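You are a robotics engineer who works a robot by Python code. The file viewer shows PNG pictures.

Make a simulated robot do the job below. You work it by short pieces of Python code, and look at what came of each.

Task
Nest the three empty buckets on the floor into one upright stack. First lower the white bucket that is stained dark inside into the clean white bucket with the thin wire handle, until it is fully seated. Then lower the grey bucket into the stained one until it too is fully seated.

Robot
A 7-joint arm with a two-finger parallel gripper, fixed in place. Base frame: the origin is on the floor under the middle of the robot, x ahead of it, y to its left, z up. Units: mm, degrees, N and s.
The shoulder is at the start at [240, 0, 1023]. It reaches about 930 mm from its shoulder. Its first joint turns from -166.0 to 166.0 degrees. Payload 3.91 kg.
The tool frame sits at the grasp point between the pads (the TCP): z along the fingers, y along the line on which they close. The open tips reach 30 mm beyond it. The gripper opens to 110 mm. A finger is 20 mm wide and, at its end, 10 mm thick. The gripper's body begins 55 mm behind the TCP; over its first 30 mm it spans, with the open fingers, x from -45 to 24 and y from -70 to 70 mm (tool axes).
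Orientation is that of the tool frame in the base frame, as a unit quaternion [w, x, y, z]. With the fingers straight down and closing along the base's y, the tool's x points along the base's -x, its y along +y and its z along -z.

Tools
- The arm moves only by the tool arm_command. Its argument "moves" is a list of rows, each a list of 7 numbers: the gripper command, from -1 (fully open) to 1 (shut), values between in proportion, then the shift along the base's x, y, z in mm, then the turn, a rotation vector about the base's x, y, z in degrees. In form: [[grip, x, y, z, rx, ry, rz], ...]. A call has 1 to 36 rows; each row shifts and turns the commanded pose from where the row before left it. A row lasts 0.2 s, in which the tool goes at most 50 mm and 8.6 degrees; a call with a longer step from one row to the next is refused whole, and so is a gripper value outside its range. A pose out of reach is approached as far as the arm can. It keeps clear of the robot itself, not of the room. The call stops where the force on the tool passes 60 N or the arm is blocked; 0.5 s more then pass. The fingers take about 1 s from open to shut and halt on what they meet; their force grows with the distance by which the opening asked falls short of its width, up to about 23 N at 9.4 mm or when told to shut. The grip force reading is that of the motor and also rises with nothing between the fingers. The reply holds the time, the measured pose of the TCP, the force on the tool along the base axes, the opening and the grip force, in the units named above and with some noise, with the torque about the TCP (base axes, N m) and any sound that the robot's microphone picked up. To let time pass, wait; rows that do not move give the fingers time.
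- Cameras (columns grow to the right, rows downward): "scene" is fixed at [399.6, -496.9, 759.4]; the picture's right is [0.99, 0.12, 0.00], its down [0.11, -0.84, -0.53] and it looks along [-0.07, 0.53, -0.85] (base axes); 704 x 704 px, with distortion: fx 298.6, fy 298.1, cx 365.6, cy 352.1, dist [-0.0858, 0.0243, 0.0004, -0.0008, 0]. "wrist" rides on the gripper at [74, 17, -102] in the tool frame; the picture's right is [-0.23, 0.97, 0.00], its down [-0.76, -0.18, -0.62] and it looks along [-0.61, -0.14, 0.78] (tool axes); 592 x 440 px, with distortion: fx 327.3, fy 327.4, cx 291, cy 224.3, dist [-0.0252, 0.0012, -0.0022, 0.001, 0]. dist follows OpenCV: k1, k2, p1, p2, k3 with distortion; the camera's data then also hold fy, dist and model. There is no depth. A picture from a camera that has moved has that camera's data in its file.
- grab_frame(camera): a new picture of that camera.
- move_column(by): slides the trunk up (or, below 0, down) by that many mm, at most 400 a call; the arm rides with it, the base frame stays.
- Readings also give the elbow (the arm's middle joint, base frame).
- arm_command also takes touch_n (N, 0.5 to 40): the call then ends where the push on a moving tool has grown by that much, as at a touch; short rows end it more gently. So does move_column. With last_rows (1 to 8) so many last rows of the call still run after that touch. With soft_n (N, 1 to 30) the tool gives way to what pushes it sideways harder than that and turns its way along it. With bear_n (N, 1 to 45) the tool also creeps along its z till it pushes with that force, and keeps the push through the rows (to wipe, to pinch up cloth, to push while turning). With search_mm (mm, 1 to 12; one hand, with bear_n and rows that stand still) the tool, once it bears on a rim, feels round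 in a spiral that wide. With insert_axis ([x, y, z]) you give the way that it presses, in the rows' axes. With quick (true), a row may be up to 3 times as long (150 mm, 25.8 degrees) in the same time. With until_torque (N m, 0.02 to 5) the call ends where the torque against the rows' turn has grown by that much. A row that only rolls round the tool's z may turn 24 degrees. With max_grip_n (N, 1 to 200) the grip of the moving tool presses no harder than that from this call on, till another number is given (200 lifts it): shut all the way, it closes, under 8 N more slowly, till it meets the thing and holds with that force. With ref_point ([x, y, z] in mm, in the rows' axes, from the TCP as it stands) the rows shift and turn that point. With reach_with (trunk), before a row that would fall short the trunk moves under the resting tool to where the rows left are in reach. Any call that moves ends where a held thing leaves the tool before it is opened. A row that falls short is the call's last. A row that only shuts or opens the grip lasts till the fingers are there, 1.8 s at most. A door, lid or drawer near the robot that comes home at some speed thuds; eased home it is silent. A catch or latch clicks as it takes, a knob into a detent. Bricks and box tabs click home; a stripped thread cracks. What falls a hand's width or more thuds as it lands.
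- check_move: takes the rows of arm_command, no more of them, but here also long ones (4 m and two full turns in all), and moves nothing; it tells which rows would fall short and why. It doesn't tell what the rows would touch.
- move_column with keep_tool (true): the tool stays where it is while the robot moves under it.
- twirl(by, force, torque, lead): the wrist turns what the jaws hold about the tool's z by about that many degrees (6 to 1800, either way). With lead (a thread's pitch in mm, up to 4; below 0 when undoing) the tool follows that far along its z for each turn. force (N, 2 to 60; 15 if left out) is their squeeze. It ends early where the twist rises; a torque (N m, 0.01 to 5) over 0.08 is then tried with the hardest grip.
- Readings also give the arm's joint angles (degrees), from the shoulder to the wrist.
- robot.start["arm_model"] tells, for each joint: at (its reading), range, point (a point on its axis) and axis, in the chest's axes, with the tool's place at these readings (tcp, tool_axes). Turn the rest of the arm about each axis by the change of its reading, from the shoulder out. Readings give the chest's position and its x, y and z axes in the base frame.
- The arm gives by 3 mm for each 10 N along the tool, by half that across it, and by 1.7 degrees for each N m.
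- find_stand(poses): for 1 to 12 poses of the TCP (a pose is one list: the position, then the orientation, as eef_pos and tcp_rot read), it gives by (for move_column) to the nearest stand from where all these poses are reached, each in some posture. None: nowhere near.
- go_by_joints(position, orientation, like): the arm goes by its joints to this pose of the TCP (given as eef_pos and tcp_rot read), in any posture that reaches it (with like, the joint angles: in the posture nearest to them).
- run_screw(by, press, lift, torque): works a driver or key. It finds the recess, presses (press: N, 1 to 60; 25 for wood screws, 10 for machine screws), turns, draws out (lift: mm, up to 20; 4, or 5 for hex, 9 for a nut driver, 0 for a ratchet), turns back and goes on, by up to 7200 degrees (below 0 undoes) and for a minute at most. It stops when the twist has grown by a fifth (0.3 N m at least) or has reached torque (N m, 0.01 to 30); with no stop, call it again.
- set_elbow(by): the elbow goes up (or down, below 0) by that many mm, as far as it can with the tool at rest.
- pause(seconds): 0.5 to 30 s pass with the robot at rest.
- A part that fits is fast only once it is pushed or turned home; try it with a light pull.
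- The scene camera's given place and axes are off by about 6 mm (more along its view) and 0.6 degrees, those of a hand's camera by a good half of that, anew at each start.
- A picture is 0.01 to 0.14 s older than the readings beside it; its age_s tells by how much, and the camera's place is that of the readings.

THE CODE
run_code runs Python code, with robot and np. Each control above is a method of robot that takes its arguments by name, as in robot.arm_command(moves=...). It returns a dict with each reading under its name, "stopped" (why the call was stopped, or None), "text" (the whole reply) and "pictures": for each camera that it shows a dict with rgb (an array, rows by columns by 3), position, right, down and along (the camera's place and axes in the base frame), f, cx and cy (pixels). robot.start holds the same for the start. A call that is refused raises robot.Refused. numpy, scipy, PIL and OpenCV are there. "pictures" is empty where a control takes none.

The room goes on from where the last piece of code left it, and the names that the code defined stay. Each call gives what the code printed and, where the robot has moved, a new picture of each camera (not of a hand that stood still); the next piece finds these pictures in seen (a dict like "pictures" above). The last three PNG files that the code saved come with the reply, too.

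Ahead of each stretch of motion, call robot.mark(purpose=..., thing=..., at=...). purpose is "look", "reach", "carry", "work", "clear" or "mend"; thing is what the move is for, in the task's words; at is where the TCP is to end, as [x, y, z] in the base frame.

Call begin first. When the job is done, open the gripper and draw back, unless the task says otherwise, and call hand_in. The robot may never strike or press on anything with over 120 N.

Request:
begin()

```text
The code runs in /workdir/runs/start0.
t: 0.0
eef_pos: [492.2, -53.9, 420.0]
tcp_rot: [0.001, -0.001, 1.0, 0.0]
ft_force: [0.5, -0.5, 0.1]
torque: [-0.03, 0.01, -0.03]
grip_width: 110.0
finger_force: 0.1
joint angles: [54.6, -26.0, -26.8, 109.2, -11.4, -85.8, -29.3]
elbow: [177.7, 114.2, 688.3]
trunk travel left (down, up): [-538.0, 144.0]
chest position: [139.9, -1.3, 1024.3]
chest axes: [[1.0, 0.0, 0.0], [0.0, 1.0, 0.0], [0.0, 0.0, 1.0]]
at 0 s; pictures: scene, wrist
```

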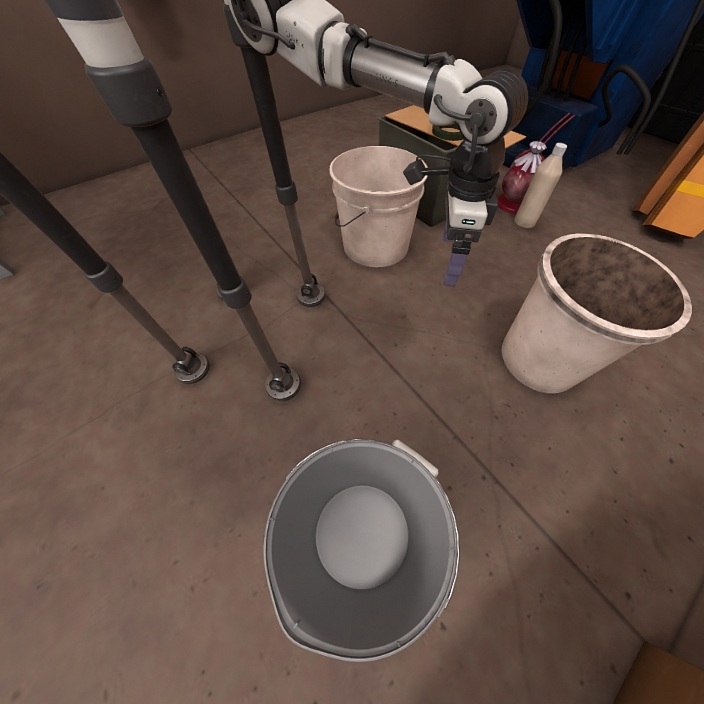

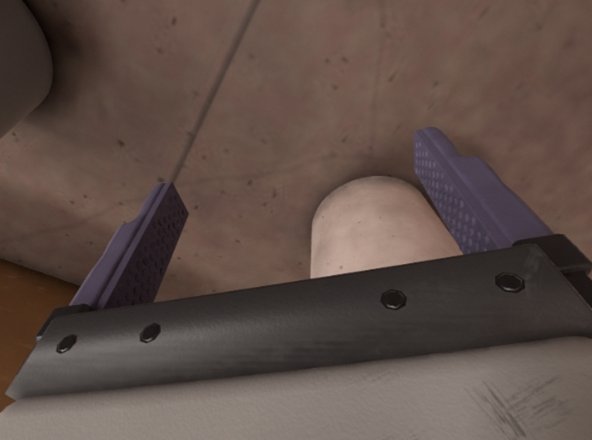

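```python
import numpy as np, cv2
from PIL import Image
S=robot.start
print({k:v for k,v in S.items() if k not in('pictures',)})
for c,p in S['pictures'].items():
    print(c,{k:v for k,v in p.items() if k!='rgb'})
sc=S['pictures']['scene']['rgb']
def crop(im,x0,y0,x1,y1,s,name):
    c=Image.fromarray(im[y0:y1,x0:x1]).resize(((x1-x0)*s,(y1-y0)*s),Image.BICUBIC); c.save(name)
crop(sc,310,120,470,290,6,'a.png')
crop(sc,490,210,704,410,5,'b.png')
crop(sc,245,420,480,680,4,'c.png')
```

```text
{'stopped': None, 'text': 't: 0.0\neef_pos: [492.2, -53.9, 420.0]\ntcp_rot: [0.001, -0.001, 1.0, 0.0]\nft_force: [0.5, -0.5, 0.1]\ntorque: [-0.03, 0.01, -0.03]\ngrip_width: 110.0\nfinger_force: 0.1\njoint angles: [54.6, -26.0, -26.8, 109.2, -11.4, -85.8, -29.3]\nelbow: [177.7, 114.2, 688.3]\ntrunk travel left (down, up): [-538.0, 144.0]\nchest position: [139.9, -1.3, 1024.3]\nchest axes: [[1.0, 0.0, 0.0], [0.0, 1.0, 0.0], [0.0, 0.0, 1.0]]', 't': 0.0, 'eef_pos': [492.2, -53.9, 420.0], 'tcp_rot': [0.001, -0.001, 1.0, 0.0], 'ft_force': [0.5, -0.5, 0.1], 'torque': [-0.03, 0.01, -0.03], 'grip_width': 110.0, 'finger_force': 0.1, 'joint angles': [54.6, -26.0, -26.8, 109.2, -11.4, -85.8, -29.3], 'elbow': [177.7, 114.2, 688.3], 'trunk travel left (down, up)': [-538.0, 144.0], 'chest position': [139.9, -1.3, 1024.3], 'chest axes': [[1.0, 0.0, 0.0], [0.0, 1.0, 0.0], [0.0, 0.0, 1.0]], 'arm_model': {'at': [54.59, -25.97, -26.79, 109.2, -11.4, -85.77, -29.33], 'range': [[-164.0, 164.0], [-66.0, 124.0], [-147.0, 147.0], [2.0, 147.0], [-164.0, 164.0], [-115.0, 115.0], [-172.0, 172.0]], 'point': [[100.0, 0.0, 100.0], [100.0, 0.0, 0.0], [72.6, 38.5, -97.1], [38.0, 114.6, -337.4], [139.4, 65.7, -380.4], [352.2, -53.9, -398.4], [352.3, -53.9, -468.4]], 'axis': [[0.0, 0.0, -1.0], [-0.815, -0.5794, 0.0], [-0.2538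, 0.3569, -0.899], [-0.4928, -0.8475, -0.1974], [0.8695, -0.4884, -0.0736], [-0.4898, -0.8718, -0.0003], [0.0003, 0.0002, -1.0]], 'slides': [False, False, False, False, False, False, False], 'tcp': [352.3, -53.8, -603.4], 'tool_axes': [[-1.0, -0.0001, -0.0003], [-0.0001, 1.0, 0.0002], [0.0003, 0.0002, -1.0]]}}
scene {'position': array([ 399.6, -496.9,  759.4]), 'right': array([0.9922, 0.1246, 0.    ]), 'down': array([ 0.1056, -0.8411, -0.5305]), 'along': array([-0.0661,  0.5263, -0.8477]), 'f': 298.6, 'cx': 365.6, 'cy': 352.1, 'fy': 298.1, 'dist': array([-0.0858,  0.0243,  0.0004, -0.0008,  0.    ]), 'model': 'radial', 'age_s': 0.043}
wrist {'position': array([418.3, -36.7, 522.2]), 'right': array([2.261e-01, 9.741e-01, 2.000e-04]), 'down': array([ 0.7614, -0.1769,  0.6237]), 'along': array([ 0.6076, -0.1409, -0.7817]), 'f': 327.3, 'cx': 291.0, 'cy': 224.3, 'fy': 327.4, 'dist': array([-0.0252,  0.0012, -0.0022,  0.001 ,  0.    ]), 'model': 'radial', 'age_s': 0.035}
at 0 s; pictures: a.png, b.png, c.png
```

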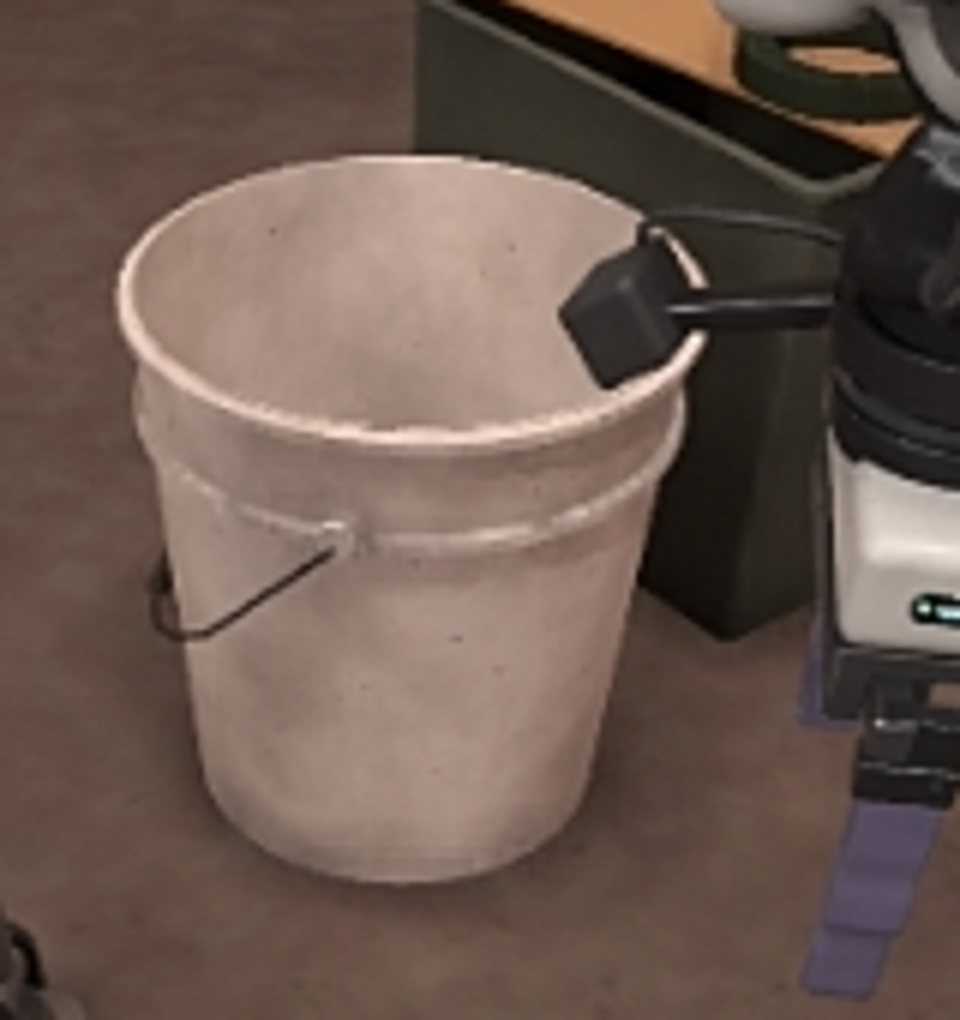

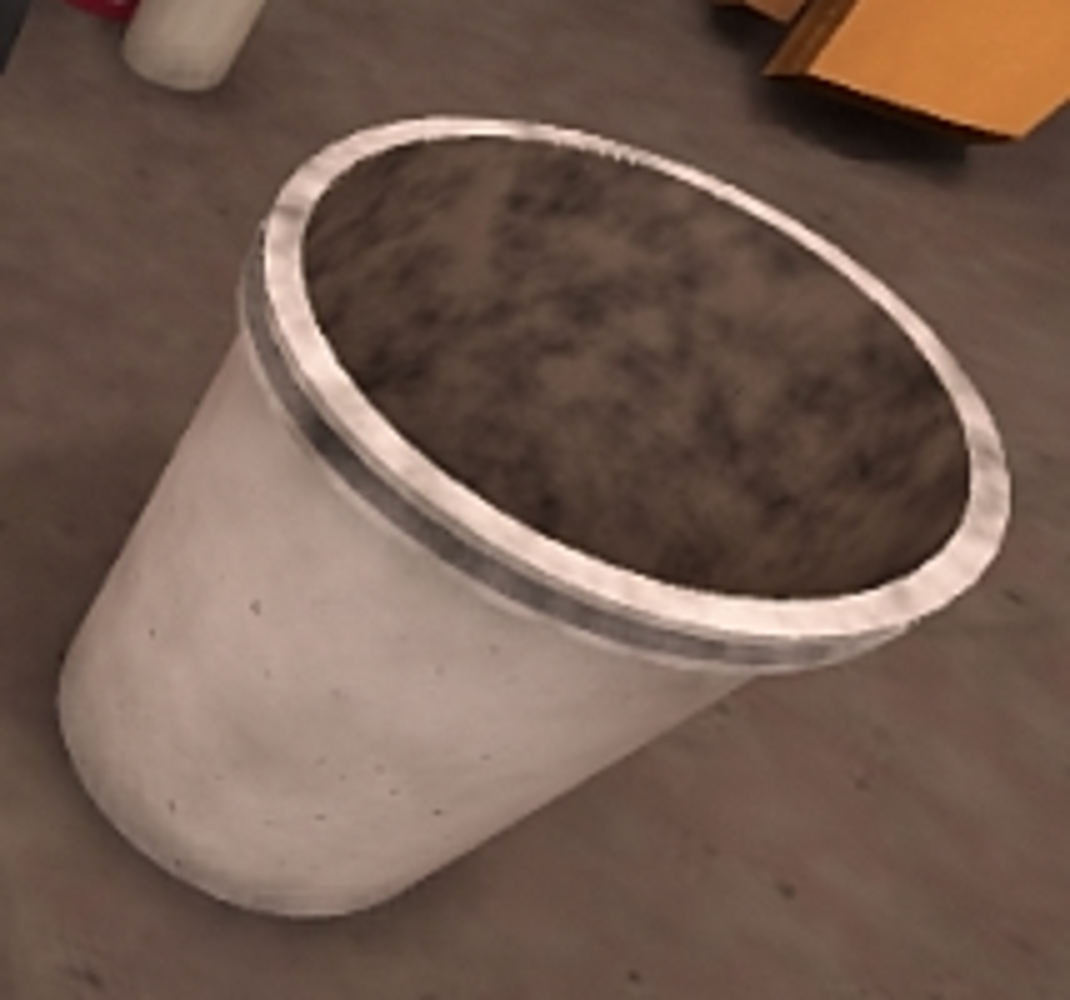

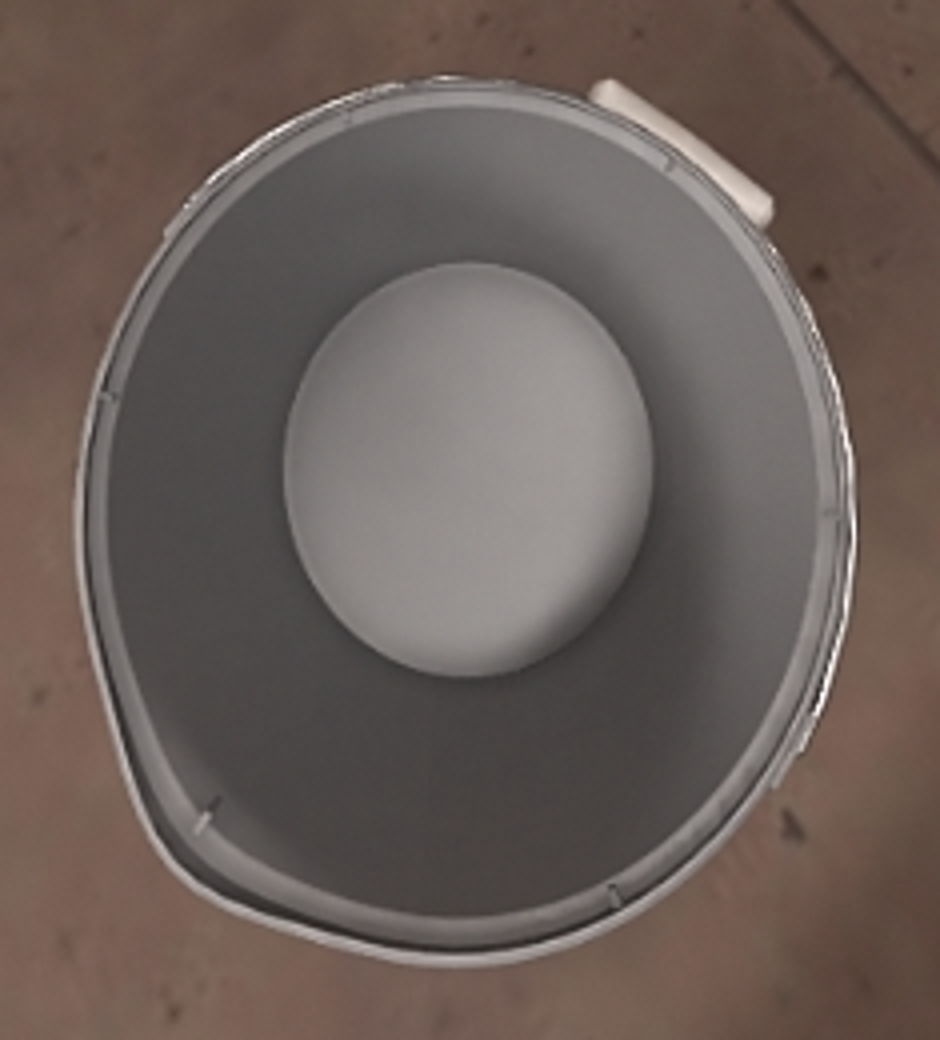

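```python
from scipy.optimize import least_squares
from scipy.spatial.transform import Rotation as Rot
def K(p): return np.array([[p['f'],0,p['cx']],[0,p.get('fy',p['f']),p['cy']],[0,0,1.]])
def Rm(p): return np.array([p['right'],p['down'],p['along']])
def proj(p,P):
    P=np.atleast_2d(np.array(P,float)); Q=(P-p['position'])@Rm(p).T
    return cv2.projectPoints(Q,np.zeros(3),np.zeros(3),K(p),np.array(p['dist'],float))[0][:,0]
def rays(p,uv):
    uv=np.array(uv,float).reshape(-1,1,2)
    n=cv2.undistortPointsIter(uv,K(p),np.array(p['dist'],float),None,None,(3,100,1e-9))[:,0]
    d=np.c_[n,np.ones(len(n))]@Rm(p); return d/np.linalg.norm(d,axis=1)[:,None]
def onz(p,uv,z):
    d=rays(p,uv); t=(z-p['position'][2])/d[:,2]; return p['position']+d*t[:,None]
def un(pts,x0,y0,s): return (np.array(pts,float)+.5)/s+[x0,y0]-.5
def fitc(P):
    f=least_squares(lambda a:np.hypot(P[:,0]-a[0],P[:,1]-a[1])-a[2],[P[:,0].mean(),P[:,1].mean(),100]); return f.x.round(1),np.abs(f.fun).max().round(1)
P0=S['pictures']['scene']
A_rim=un([(118,295),(150,228),(250,172),(400,155),(520,168),(620,205),(700,280),(708,320),(660,385),(560,428),(430,447),(300,430),(200,390),(135,340)],310,120,6)
A_bot=un([(205,780),(250,840),(320,872),(410,884),(500,865),(560,825),(585,785)],310,120,6)
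B_rim=un([(265,250),(290,180),(350,135),(450,116),(560,125),(680,160),(800,222),(900,300),(980,400),(1010,490),(990,565),(920,618),(800,638),(680,622),(560,578),(440,505),(340,410),(285,325)],490,210,5)
B_in=un([(303,250),(330,185),(400,145),(500,138),(700,188),(820,260),(920,355),(970,470),(940,555),(800,600),(680,585),(560,540),(440,465),(350,375)],490,210,5)
B_bot=un([(58,700),(75,770),(130,840),(210,895),(300,917),(380,900)],490,210,5)
C_bot=un([(284,465),(320,345),(400,275),(470,262),(560,290),(630,370),(655,465),(625,585),(550,658),(470,678),(380,650),(310,570)],245,420,4)
C_rim=un([(75,500),(95,380),(165,240),(300,118),(450,83),(600,110),(760,235),(835,400),(848,540),(815,710),(720,850),(600,930),(460,968)],245,420,4)
C_in=un([(108,500),(125,380),(200,235),(320,135),(460,105),(600,135),(740,245),(805,400),(818,540),(780,700),(690,825),(580,895),(450,917),(300,880),(200,800),(135,680)],245,420,4)
for n,rim,bot in(('A',A_rim,A_bot),('B',B_rim,B_bot),('Bi',B_in,B_bot),('C',C_rim,C_bot),('Ci',C_in,C_bot)):
    print(n,'bot',fitc(onz(P0,bot,3)))
    for z in range(180,341,20): print('  ',z,fitc(onz(P0,rim,z)))
```

```text
A bot (array([316.8, 469.5, 125.7]), np.float64(0.7))
   180 (array([296.6, 726.7, 195.1]), np.float64(6.6))
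   200 (array([300.2, 684.4, 188.4]), np.float64(6.4))
   220 (array([303.8, 642.2, 181.6]), np.float64(6.2))
   240 (array([307.3, 599.9, 174.9]), np.float64(5.9))
   260 (array([310.9, 557.7, 168.2]), np.float64(5.7))
   280 (array([314.4, 515.5, 161.4]), np.float64(5.5))
   300 (array([318. , 473.2, 154.7]), np.float64(5.3))
   320 (array([321.5, 431. , 148. ]), np.float64(5.0))
   340 (array([325.1, 388.8, 141.2]), np.float64(4.8))
B bot (array([868.2,  19.9, 117.6]), np.float64(1.0))
   180 (array([1039.9,  205.9,  208.1]), np.float64(3.2))
   200 (array([1017.8,  181.6,  200.9]), np.float64(3.1))
   220 (array([995.7, 157.4, 193.7]), np.float64(3.0))
   240 (array([973.6, 133.1, 186.5]), np.float64(2.9))
   260 (array([951.5, 108.8, 179.3]), np.float64(2.8))
   280 (array([929.4,  84.6, 172.2]), np.float64(2.7))
   300 (array([907.3,  60.3, 165. ]), np.float64(2.5))
   320 (array([885.2,  36.1, 157.8]), np.float64(2.4))
   340 (array([863.1,  11.8, 150.6]), np.float64(2.3))
Bi bot (array([868.2,  19.9, 117.6]), np.float64(1.0))
   180 (array([1041.1,  207.2,  186. ]), np.float64(2.9))
   200 (array([1019. ,  182.9,  179.5]), np.float64(2.8))
   220 (array([996.9, 158.6, 173.1]), np.float64(2.7))
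   240 (array([974.7, 134.3, 166.7]), np.float64(2.6))
   260 (array([952.6, 110. , 160.3]), np.float64(2.5))
   280 (array([930.4,  85.7, 153.9]), np.float64(2.4))
   300 (array([908.3,  61.3, 147.4]), np.float64(2.3))
   320 (array([886.1,  37. , 141. ]), np.float64(2.2))
   340 (array([864. ,  12.7, 134.6]), np.float64(2.1))
C bot (array([ 392. , -498.8,  102.4]), np.float64(1.5))
   180 (array([ 390.9, -500.7,  163.5]), np.float64(1.9))
   200 (array([ 391.2, -500.6,  157.9]), np.float64(1.8))
   220 (array([ 391.5, -500.4,  152.2]), np.float64(1.8))
   240 (array([ 391.8, -500.3,  146.6]), np.float64(1.7))
   260 (array([ 392.1, -500.2,  140.9]), np.float64(1.6))
   280 (array([ 392.4, -500. ,  135.3]), np.float64(1.6))
   300 (array([ 392.7, -499.9,  129.7]), np.float64(1.5))
   320 (array([ 393. , -499.8,  124. ]), np.float64(1.4))
   340 (array([ 393.3, -499.6,  118.4]), np.float64(1.4))
Ci bot (array([ 392. , -498.8,  102.4]), np.float64(1.5))
   180 (array([ 391. , -500. ,  151.4]), np.float64(1.9))
   200 (array([ 391.3, -499.9,  146.2]), np.float64(1.9))
   220 (array([ 391.6, -499.8,  141. ]), np.float64(1.8))
   240 (array([ 391.9, -499.7,  135.7]), np.float64(1.7))
   260 (array([ 392.2, -499.6,  130.5]), np.float64(1.7))
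   280 (array([ 392.5, -499.5,  125.3]), np.float64(1.6))
   300 (array([ 392.8, -499.4,  120.1]), np.float64(1.5))
   320 (array([ 393.1, -499.3,  114.8]), np.float64(1.5))
   340 (array([ 393.4, -499.1,  109.6]), np.float64(1.4))
at 0 s; pictures: none, as the robot has not moved
```

```python
W0=S['pictures']['wrist']
def circ(c,r,z,n=180):
    a=np.linspace(0,2*np.pi,n); return np.c_[c[0]+r*np.cos(a),c[1]+r*np.sin(a),np.full(n,z)]
def overlay(p,sets,name,s=2,box=None,gain=1.0):
    im=np.clip(p['rgb'].astype(float)*gain,0,255).astype(np.uint8); h,w=im.shape[:2]
    x0,y0,x1,y1=box or (0,0,w,h)
    im=cv2.resize(im[y0:y1,x0:x1],None,fx=s,fy=s,interpolation=cv2.INTER_CUBIC)
    cols=[(0,255,0),(255,0,0),(0,200,255),(255,255,0),(255,0,255),(0,0,255)]
    for i,P in enumerate(sets):
        P=np.atleast_2d(np.array(P,float)); Q=(P-p['position'])@Rm(p).T
        ok=(Q[:,2]>10)&(np.hypot(Q[:,0],Q[:,1])<1.7*Q[:,2])
        if not ok.any(): continue
        for u,v in proj(p,P[ok]):
            cv2.circle(im,(int(round((u-x0+.5)*s-.5)),int(round((v-y0+.5)*s-.5))),1,cols[i%6],-1)
    Image.fromarray(im).save(name)
print('feet',onz(P0,[(190,367),(282,384),(310,295)],5))
print('box corner',onz(P0,[(431,226)],0),'bottle',onz(P0,[(525,222),(510,207)],0))
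overlay(W0,[circ((868,20),117.6,3),circ((392,-499),105,3),circ((392,-499),120,130),circ((392,-499),135,260)],'a.png',2,gain=1.4)
t=np.array(S['eef_pos'])
tips=[t+[dx,dy,-30] for dx in(-10,10) for dy in(-65,-55,55,65)]
overlay(P0,[tips,[W0['position']]],'b.png',7,(390,140,520,300),gain=1.3)
ims=[robot.grab_frame(camera='scene')['pictures']['scene']['rgb'].astype(float) for i in range(6)]
av=np.mean(ims,0).astype(np.uint8)
crop(av,525,225,625,345,9,'c.png')
```

```text
feet [[-169.71138292 -145.15602592    5.        ]
 [ 120.78641466 -162.94434188    5.        ]
 [ 124.09254579  176.13474377    5.        ]]
box corner [[534.82433855 628.73722952   0.        ]] bottle [[947.27185809 727.01233611   0.        ]
 [897.93207409 834.47691437   0.        ]]
at 0 s; pictures: a.png, b.png, c.png
```

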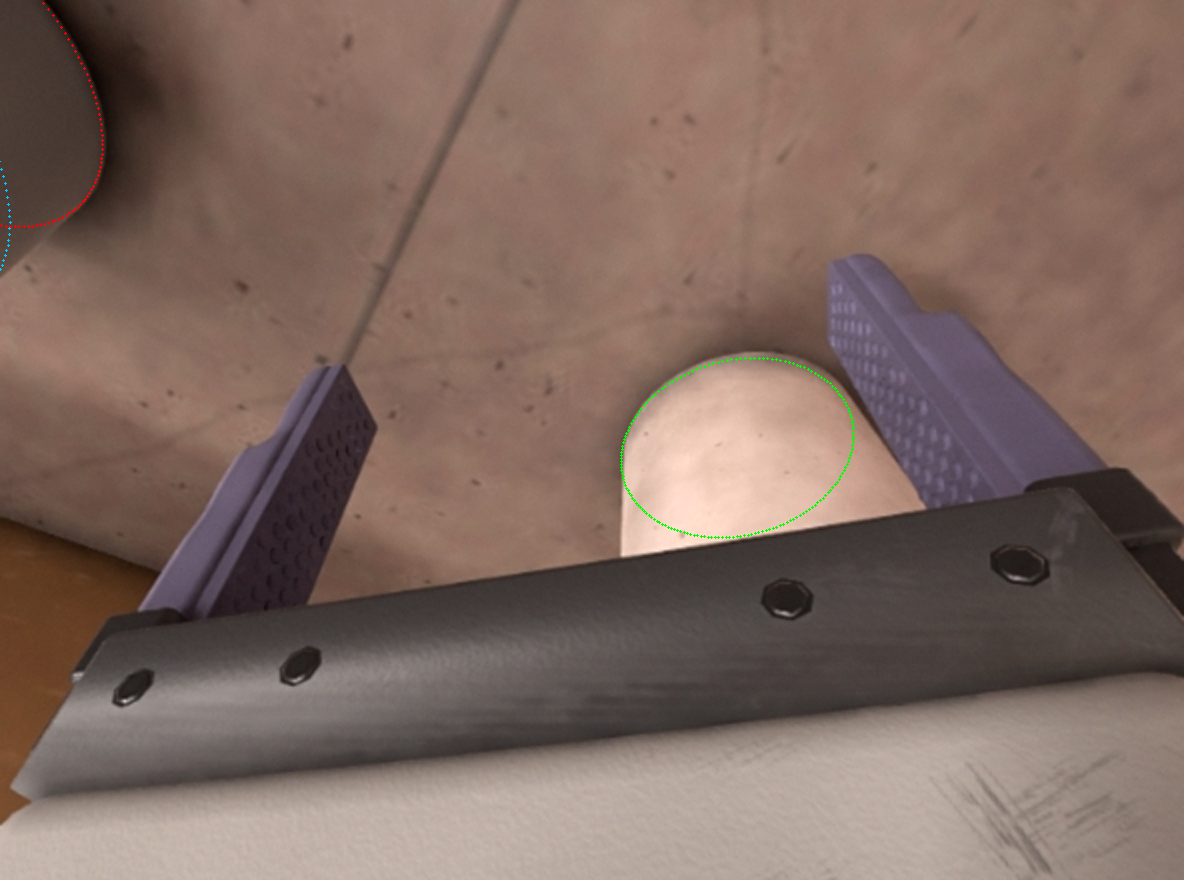

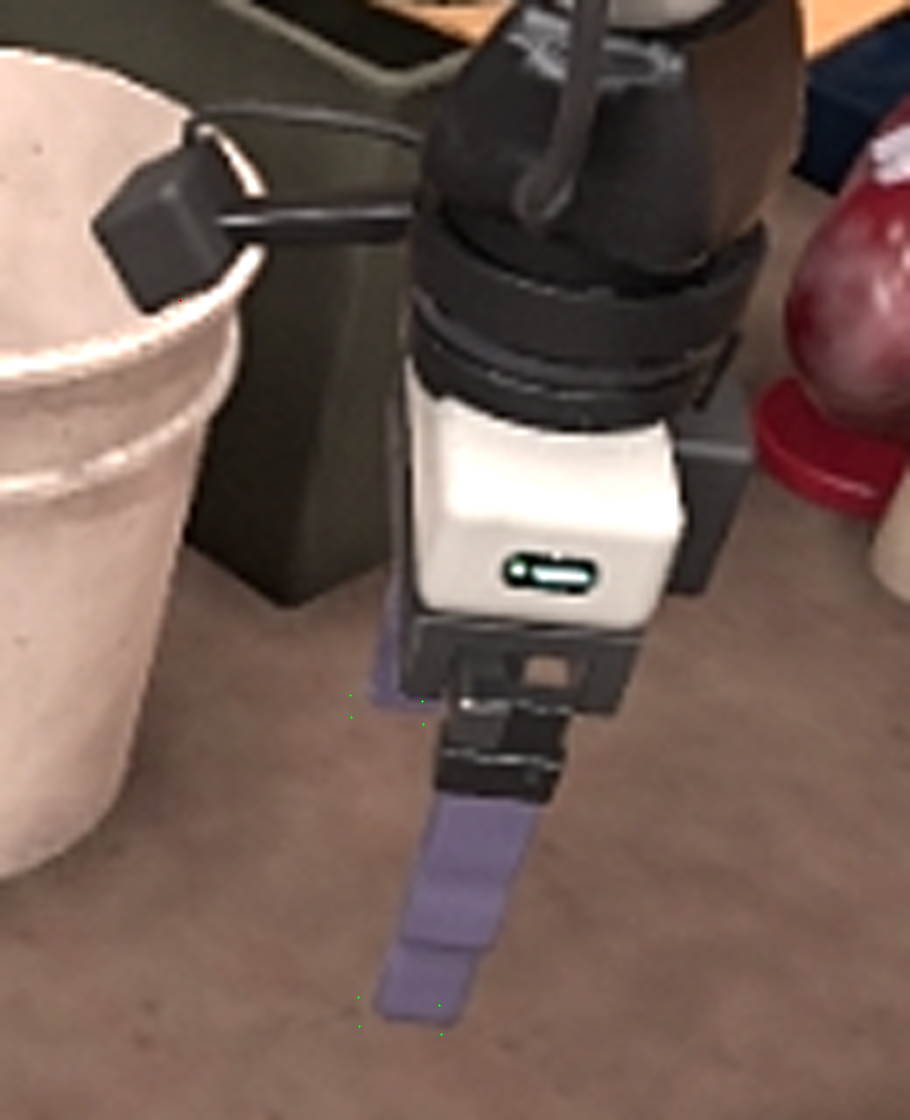

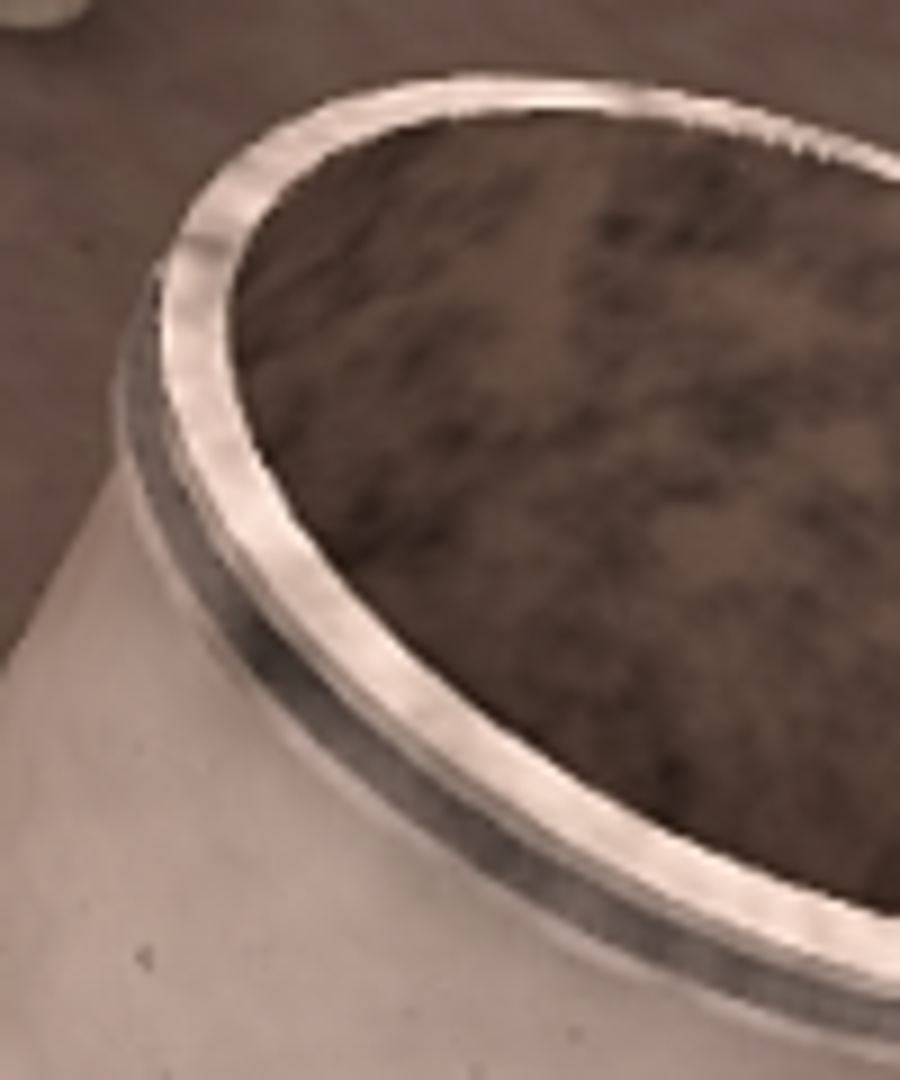

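```python
def q2R(q): return Rot.from_quat([q[1],q[2],q[3],q[0]])
def R2q(R): q=R.as_quat(); return [q[3],q[0],q[1],q[2]]
Rdown=q2R([0,0,1,0])
def Rg(ang,tilt=0):
    # grasp at rim angle ang (deg); tool y points to the bucket centre; tilt>0 swings the tips toward the centre
    R=Rot.from_euler('z',ang-270,degrees=True)*Rdown
    return R*Rot.from_euler('x',-tilt,degrees=True)
last=S
def G(w): return 1-2*w/110
def rows_from(Ps,Rs,gs):
    out=[]
    for i in range(1,len(Ps)):
        out.append([float(gs[i])]+list(map(float,Ps[i]-Ps[i-1]))+list(map(float,(Rs[i]*Rs[i-1].inv()).as_rotvec(degrees=True))))
    return out
def prof(n,ramp=3):
    v=np.array([min(1,(i+1)/(ramp+1),(n-i)/(ramp+1)) for i in range(n)]); return np.r_[0,np.cumsum(v)/v.sum()]
def path(ctrl,R1,g0,g1=None,step=40,rstep=7,ramp=2,p0=None,R0=None):
    from math import comb
    p0=np.array(last['eef_pos'] if p0 is None else p0,float); R0=R0 if R0 is not None else q2R(last['tcp_rot'])
    C=np.array([p0]+[np.array(c,float) for c in ctrl]); k=len(C)-1
    u=np.linspace(0,1,400); B=sum(comb(k,i)*(u**i*(1-u)**(k-i))[:,None]*C[i] for i in range(k+1))
    L=np.r_[0,np.cumsum(np.linalg.norm(np.diff(B,axis=0),axis=1))]
    rv=(R1*R0.inv()).as_rotvec(degrees=True)
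    n=1
    while True:
        s=prof(n,ramp); m=np.diff(s).max()
        if m*L[-1]<=step and m*np.linalg.norm(rv)<=rstep: break
        n+=1
    Ps=np.c_[[np.interp(s*L[-1],L,B[:,j]) for j in range(3)]].T
    Rs=[Rot.from_rotvec(rv*x,degrees=True)*R0 for x in s]
    g1=g0 if g1 is None else g1
    return rows_from(Ps,Rs,g0+(g1-g0)*np.minimum(1,s*1.5))
log=[]
def go(rows,**k):
    global last
    last=robot.arm_command(moves=rows,**k); log.append(last); print(last['text']); return last
print(Rg(180).as_matrix().round(2), Rg(180,10).as_matrix().round(2))
Ps=np.array([S['eef_pos'],[716,19,410],[716,19,330],[716,19,680],[175,420,680],[175,420,335],[175,420,430],[450,0,430],[255,-499,350],[255,-499,250]],float)
Rs=[q2R(S['tcp_rot']),Rg(180),Rg(180),Rg(180),Rg(200),Rg(200),Rg(200),Rg(190),Rg(180),Rg(180)]
print(robot.check_move(moves=rows_from(Ps,Rs,[0]*len(Ps))))
```

```text
[[-0.  1.  0.]
 [ 1.  0.  0.]
 [ 0.  0. -1.]] [[-0.    0.98  0.17]
 [ 1.    0.    0.  ]
 [-0.    0.17 -0.98]]
{'stopped': None, 'text': 'would fall short: row 4, 5, 7, 8, 9 (row 4: joint 6, 7 at its end (1 is at the shoulder); short by 350.0 mm and 10.0 degrees; the last pose is in reach with the trunk moved by -150.0 mm; with reach_with the robot looks for a place from which the rows are in reach)', 'would fall short': 'row 4, 5, 7, 8, 9 (row 4: joint 6, 7 at its end (1 is at the shoulder); short by 350.0 mm and 10.0 degrees; the last pose is in reach with the trunk moved by -150.0 mm; with reach_with the robot looks for a place from which the rows are in reach)', 'pictures': {}}
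at 0 s; pictures: scene, wrist
```

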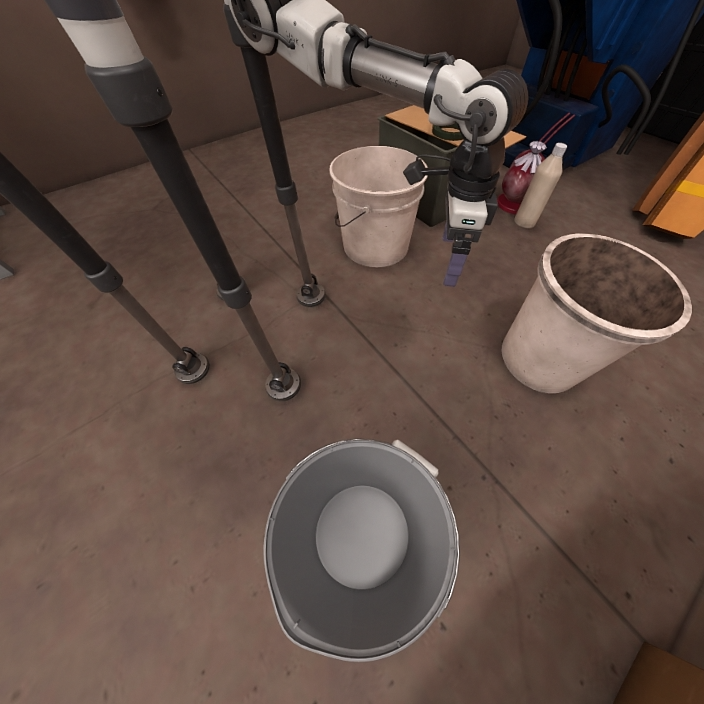

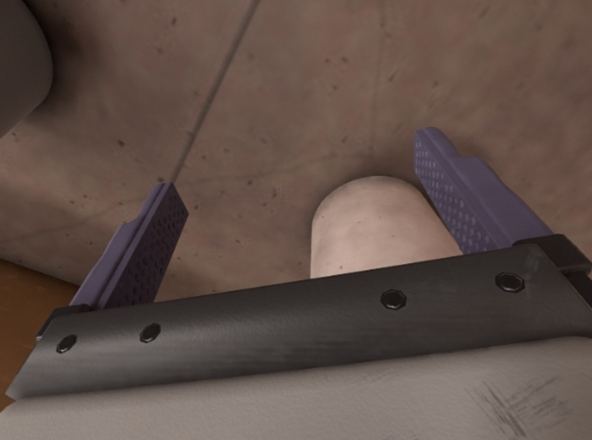

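```python
def Rg(ang,tilt=0,flip=False):
    R=Rot.from_euler('z',ang-270,degrees=True)*Rdown*Rot.from_euler('x',-tilt,degrees=True)
    return R*Rot.from_euler('z',180,degrees=True) if flip else R
def rimpt(c,r,ang,z): return np.array([c[0]+r*np.cos(np.radians(ang)),c[1]+r*np.sin(np.radians(ang)),z])
def chk(Ps,Rs,sub=3):
    Ps=[np.array(last['eef_pos'],float)]+[np.array(p,float) for p in Ps]; Rs=[q2R(last['tcp_rot'])]+list(Rs)
    rows=[]
    for r in rows_from(Ps,Rs,[0]*len(Ps)): rows+=[[0]+[x/sub for x in r[1:]]]*sub
    return robot.check_move(moves=rows)['text']
cA=(308,470);cB=(860,19);cC=(388,-499)
for flip in(False,True):
  for aB,aA in((180,180),(180,225),(180,260),(200,280),(230,310),(270,350)):
    print(flip,aB,aA,chk([rimpt(cB,144,aB,410),rimpt(cB,144,aB,330),rimpt(cB,144,aB,670),rimpt(cA,144,aA,670),rimpt(cA,144,aA,335)],[Rg(aB,0,flip)]*3+[Rg(aA,0,flip)]*2))
for a in(100,145,180): print(a,robot.find_stand(poses=[list(rimpt(cC,135,a,260))+R2q(Rg(a))])['text'])
```

```text
False 180 180 would fall short: row 11, 12, 13, 14, 15 (row 11: the arm would meet the robot's body; short by 166.0 mm and 0.0 degrees; the last pose is in reach with the trunk moved by 50.0 mm; with reach_with the robot looks for a place from which the rows are in reach)
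False 180 225 would fall short: row 12, 13 (row 12: joint 6, 7 at its end (1 is at the shoulder); short by 166.0 mm and 12.0 degrees; the last pose is in reach with the trunk moved by 100.0 mm; with reach_with the robot looks for a place from which the rows are in reach)
False 180 260 every row is in reach
False 200 280 every row is in reach
False 230 310 every row is in reach
False 270 350 would fall short: row 3, 4, 5, 6, 7 (row 3: the arm is stretched; short by 36.0 mm and 0.0 degrees; another posture of the arm reaches the last pose; with reach_with the robot looks for a place from which the rows are in reach)
True 180 180 every row is in reach
True 180 225 every row is in reach
True 180 260 every row is in reach
True 200 280 every row is in reach
True 230 310 every row is in reach
True 270 350 would fall short: row 3, 4, 5, 6, 7, 8 (row 3: joint 7 at its end (1 is at the shoulder); short by 33.0 mm and 16.0 degrees; another posture of the arm reaches the last pose; with reach_with the robot looks for a place from which the rows are in reach)
100 by: -200.0
145 by: None
180 by: -100.0
at 0 s; pictures: scene, wrist
```

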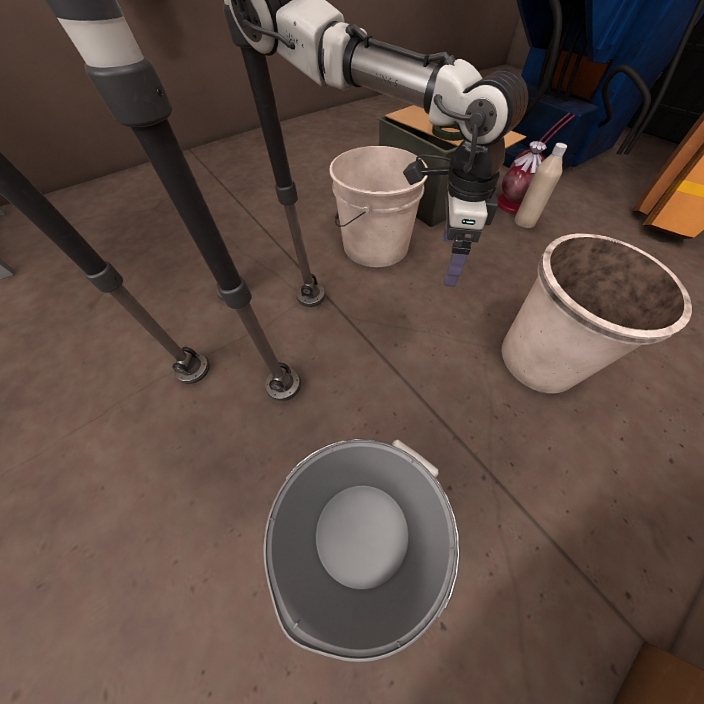

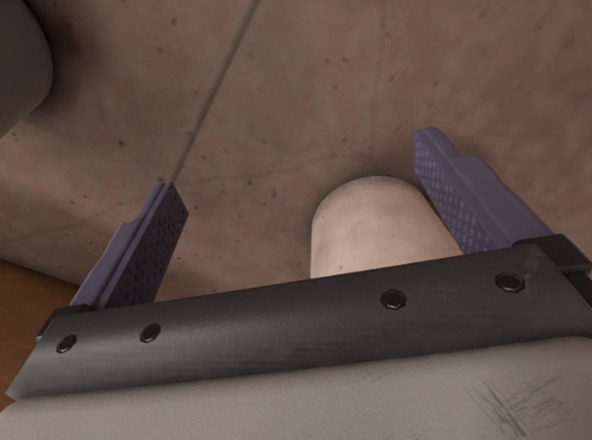

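```python
aB=195
tgt=rimpt(cB,144,aB,405)
robot.mark(purpose='reach',thing='white bucket stained dark inside',at=list(map(float,rimpt(cB,144,aB,325))))
r=go(path([tgt],Rg(aB),-1,G(56)))
```

```text
t: 3.0
eef_pos: [724.0, -17.8, 404.3]
tcp_rot: [-0.002, 0.61, 0.792, -0.002]
ft_force: [-0.7, 0.2, 0.9]
torque: [0.03, -0.01, -0.02]
grip_width: 55.0
finger_force: 0.1
joint angles: [39.4, 22.2, -55.6, 67.8, 18.5, -81.4, 86.5]
elbow: [380.0, -75.8, 696.8]
joints allow a turn about the tool's z of: [90.0, -290.0]
trunk travel left (down, up): [-538.0, 144.0]
chest position: [139.9, -1.3, 1024.2]
chest axes: [[1.0, 0.0, -0.0001], [0.0, 1.0, 0.0], [0.0001, 0.0, 1.0]]
at 3 s; pictures: scene, wrist
```

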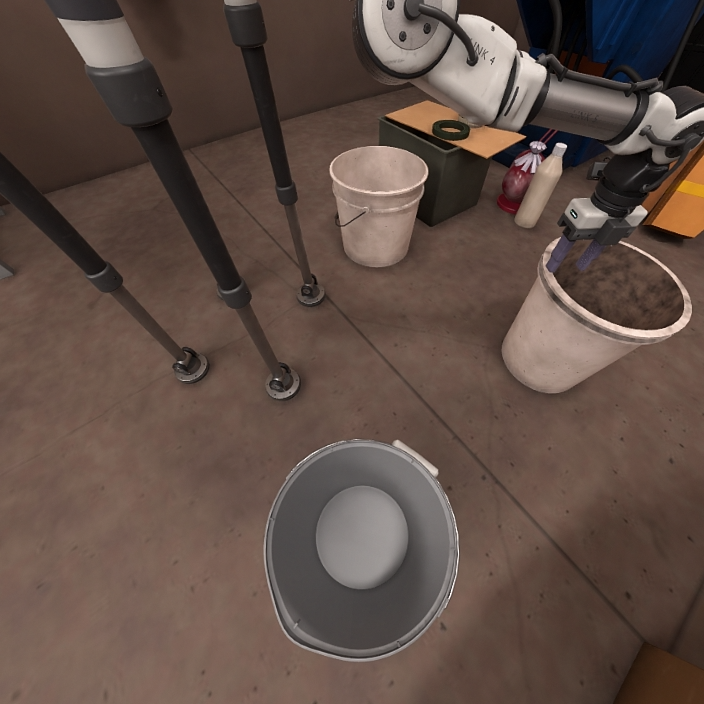

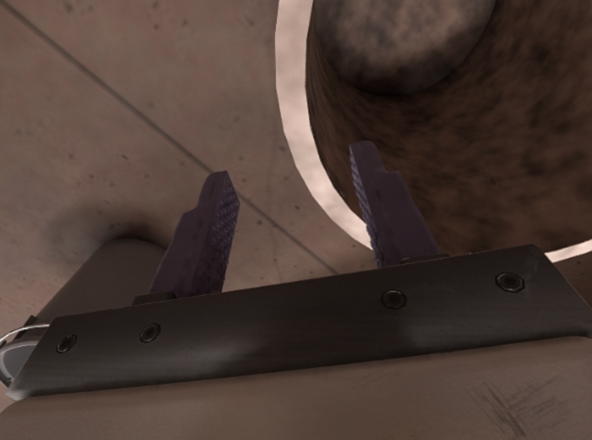

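```python
W1=seen['wrist'];P1=seen['scene'];L1=last
overlay(W1,[circ(cB,152,335,400),circ(cB,136,335,400),circ(cB,114,6),circ(cC,105,3),circ(cC,140,260)],'a.png',2,gain=1.4)
def tipsof(L):
    R=q2R(L['tcp_rot']);w=L['grip_width']/2
    return np.array(L['eef_pos'])+R.apply([[dx,dy,30] for dy in(-w-10,-w,w,w+10) for dx in(-10,10)])
overlay(P1,[tipsof(last)],'b.png',8,(525,190,645,310),gain=1.4)
overlay(W1,[],'c.png',6,(0,220,180,410),gain=1.8)
g=W1['rgb'].astype(float).mean(2)
outer=[];inner=[]
for v in range(4,200,12):
    row=g[v,250:350]; idx=np.where(row>135)[0]
    outer.append((250+idx[0]-.5,v)); inner.append((250+idx[-1]+.5,v))
for u in (560,575,588):
    col=g[230:275,u]; idx=np.where(col>120)[0]
    outer.append((u,230+idx[-1]+.5)); inner.append((u,230+idx[0]-.5))
W1o,W1i=np.array(outer),np.array(inner)
for z in range(320,351,5): print(z,fitc(onz(W1,outer,z)),fitc(onz(W1,inner,z)))
```

```text
320 (array([872.4,  21.2, 159.1]), np.float64(0.5)) (array([873.4,  21. , 144.4]), np.float64(0.6))
325 (array([868.4,  22.2, 154.8]), np.float64(0.5)) (array([869.3,  21.9, 140.6]), np.float64(0.6))
330 (array([864.3,  23.2, 150.5]), np.float64(0.5)) (array([865.3,  22.9, 136.7]), np.float64(0.6))
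335 (array([860.3,  24.1, 146.2]), np.float64(0.5)) (array([861.2,  23.9, 132.8]), np.float64(0.6))
340 (array([856.2,  25.1, 142. ]), np.float64(0.5)) (array([857.1,  24.9, 128.9]), np.float64(0.5))
345 (array([852.2,  26.1, 137.7]), np.float64(0.4)) (array([853. ,  25.9, 125.1]), np.float64(0.5))
350 (array([848.1,  27.1, 133.4]), np.float64(0.4)) (array([848.9,  26.9, 121.2]), np.float64(0.5))
at 3 s; pictures: a.png, b.png, c.png
```

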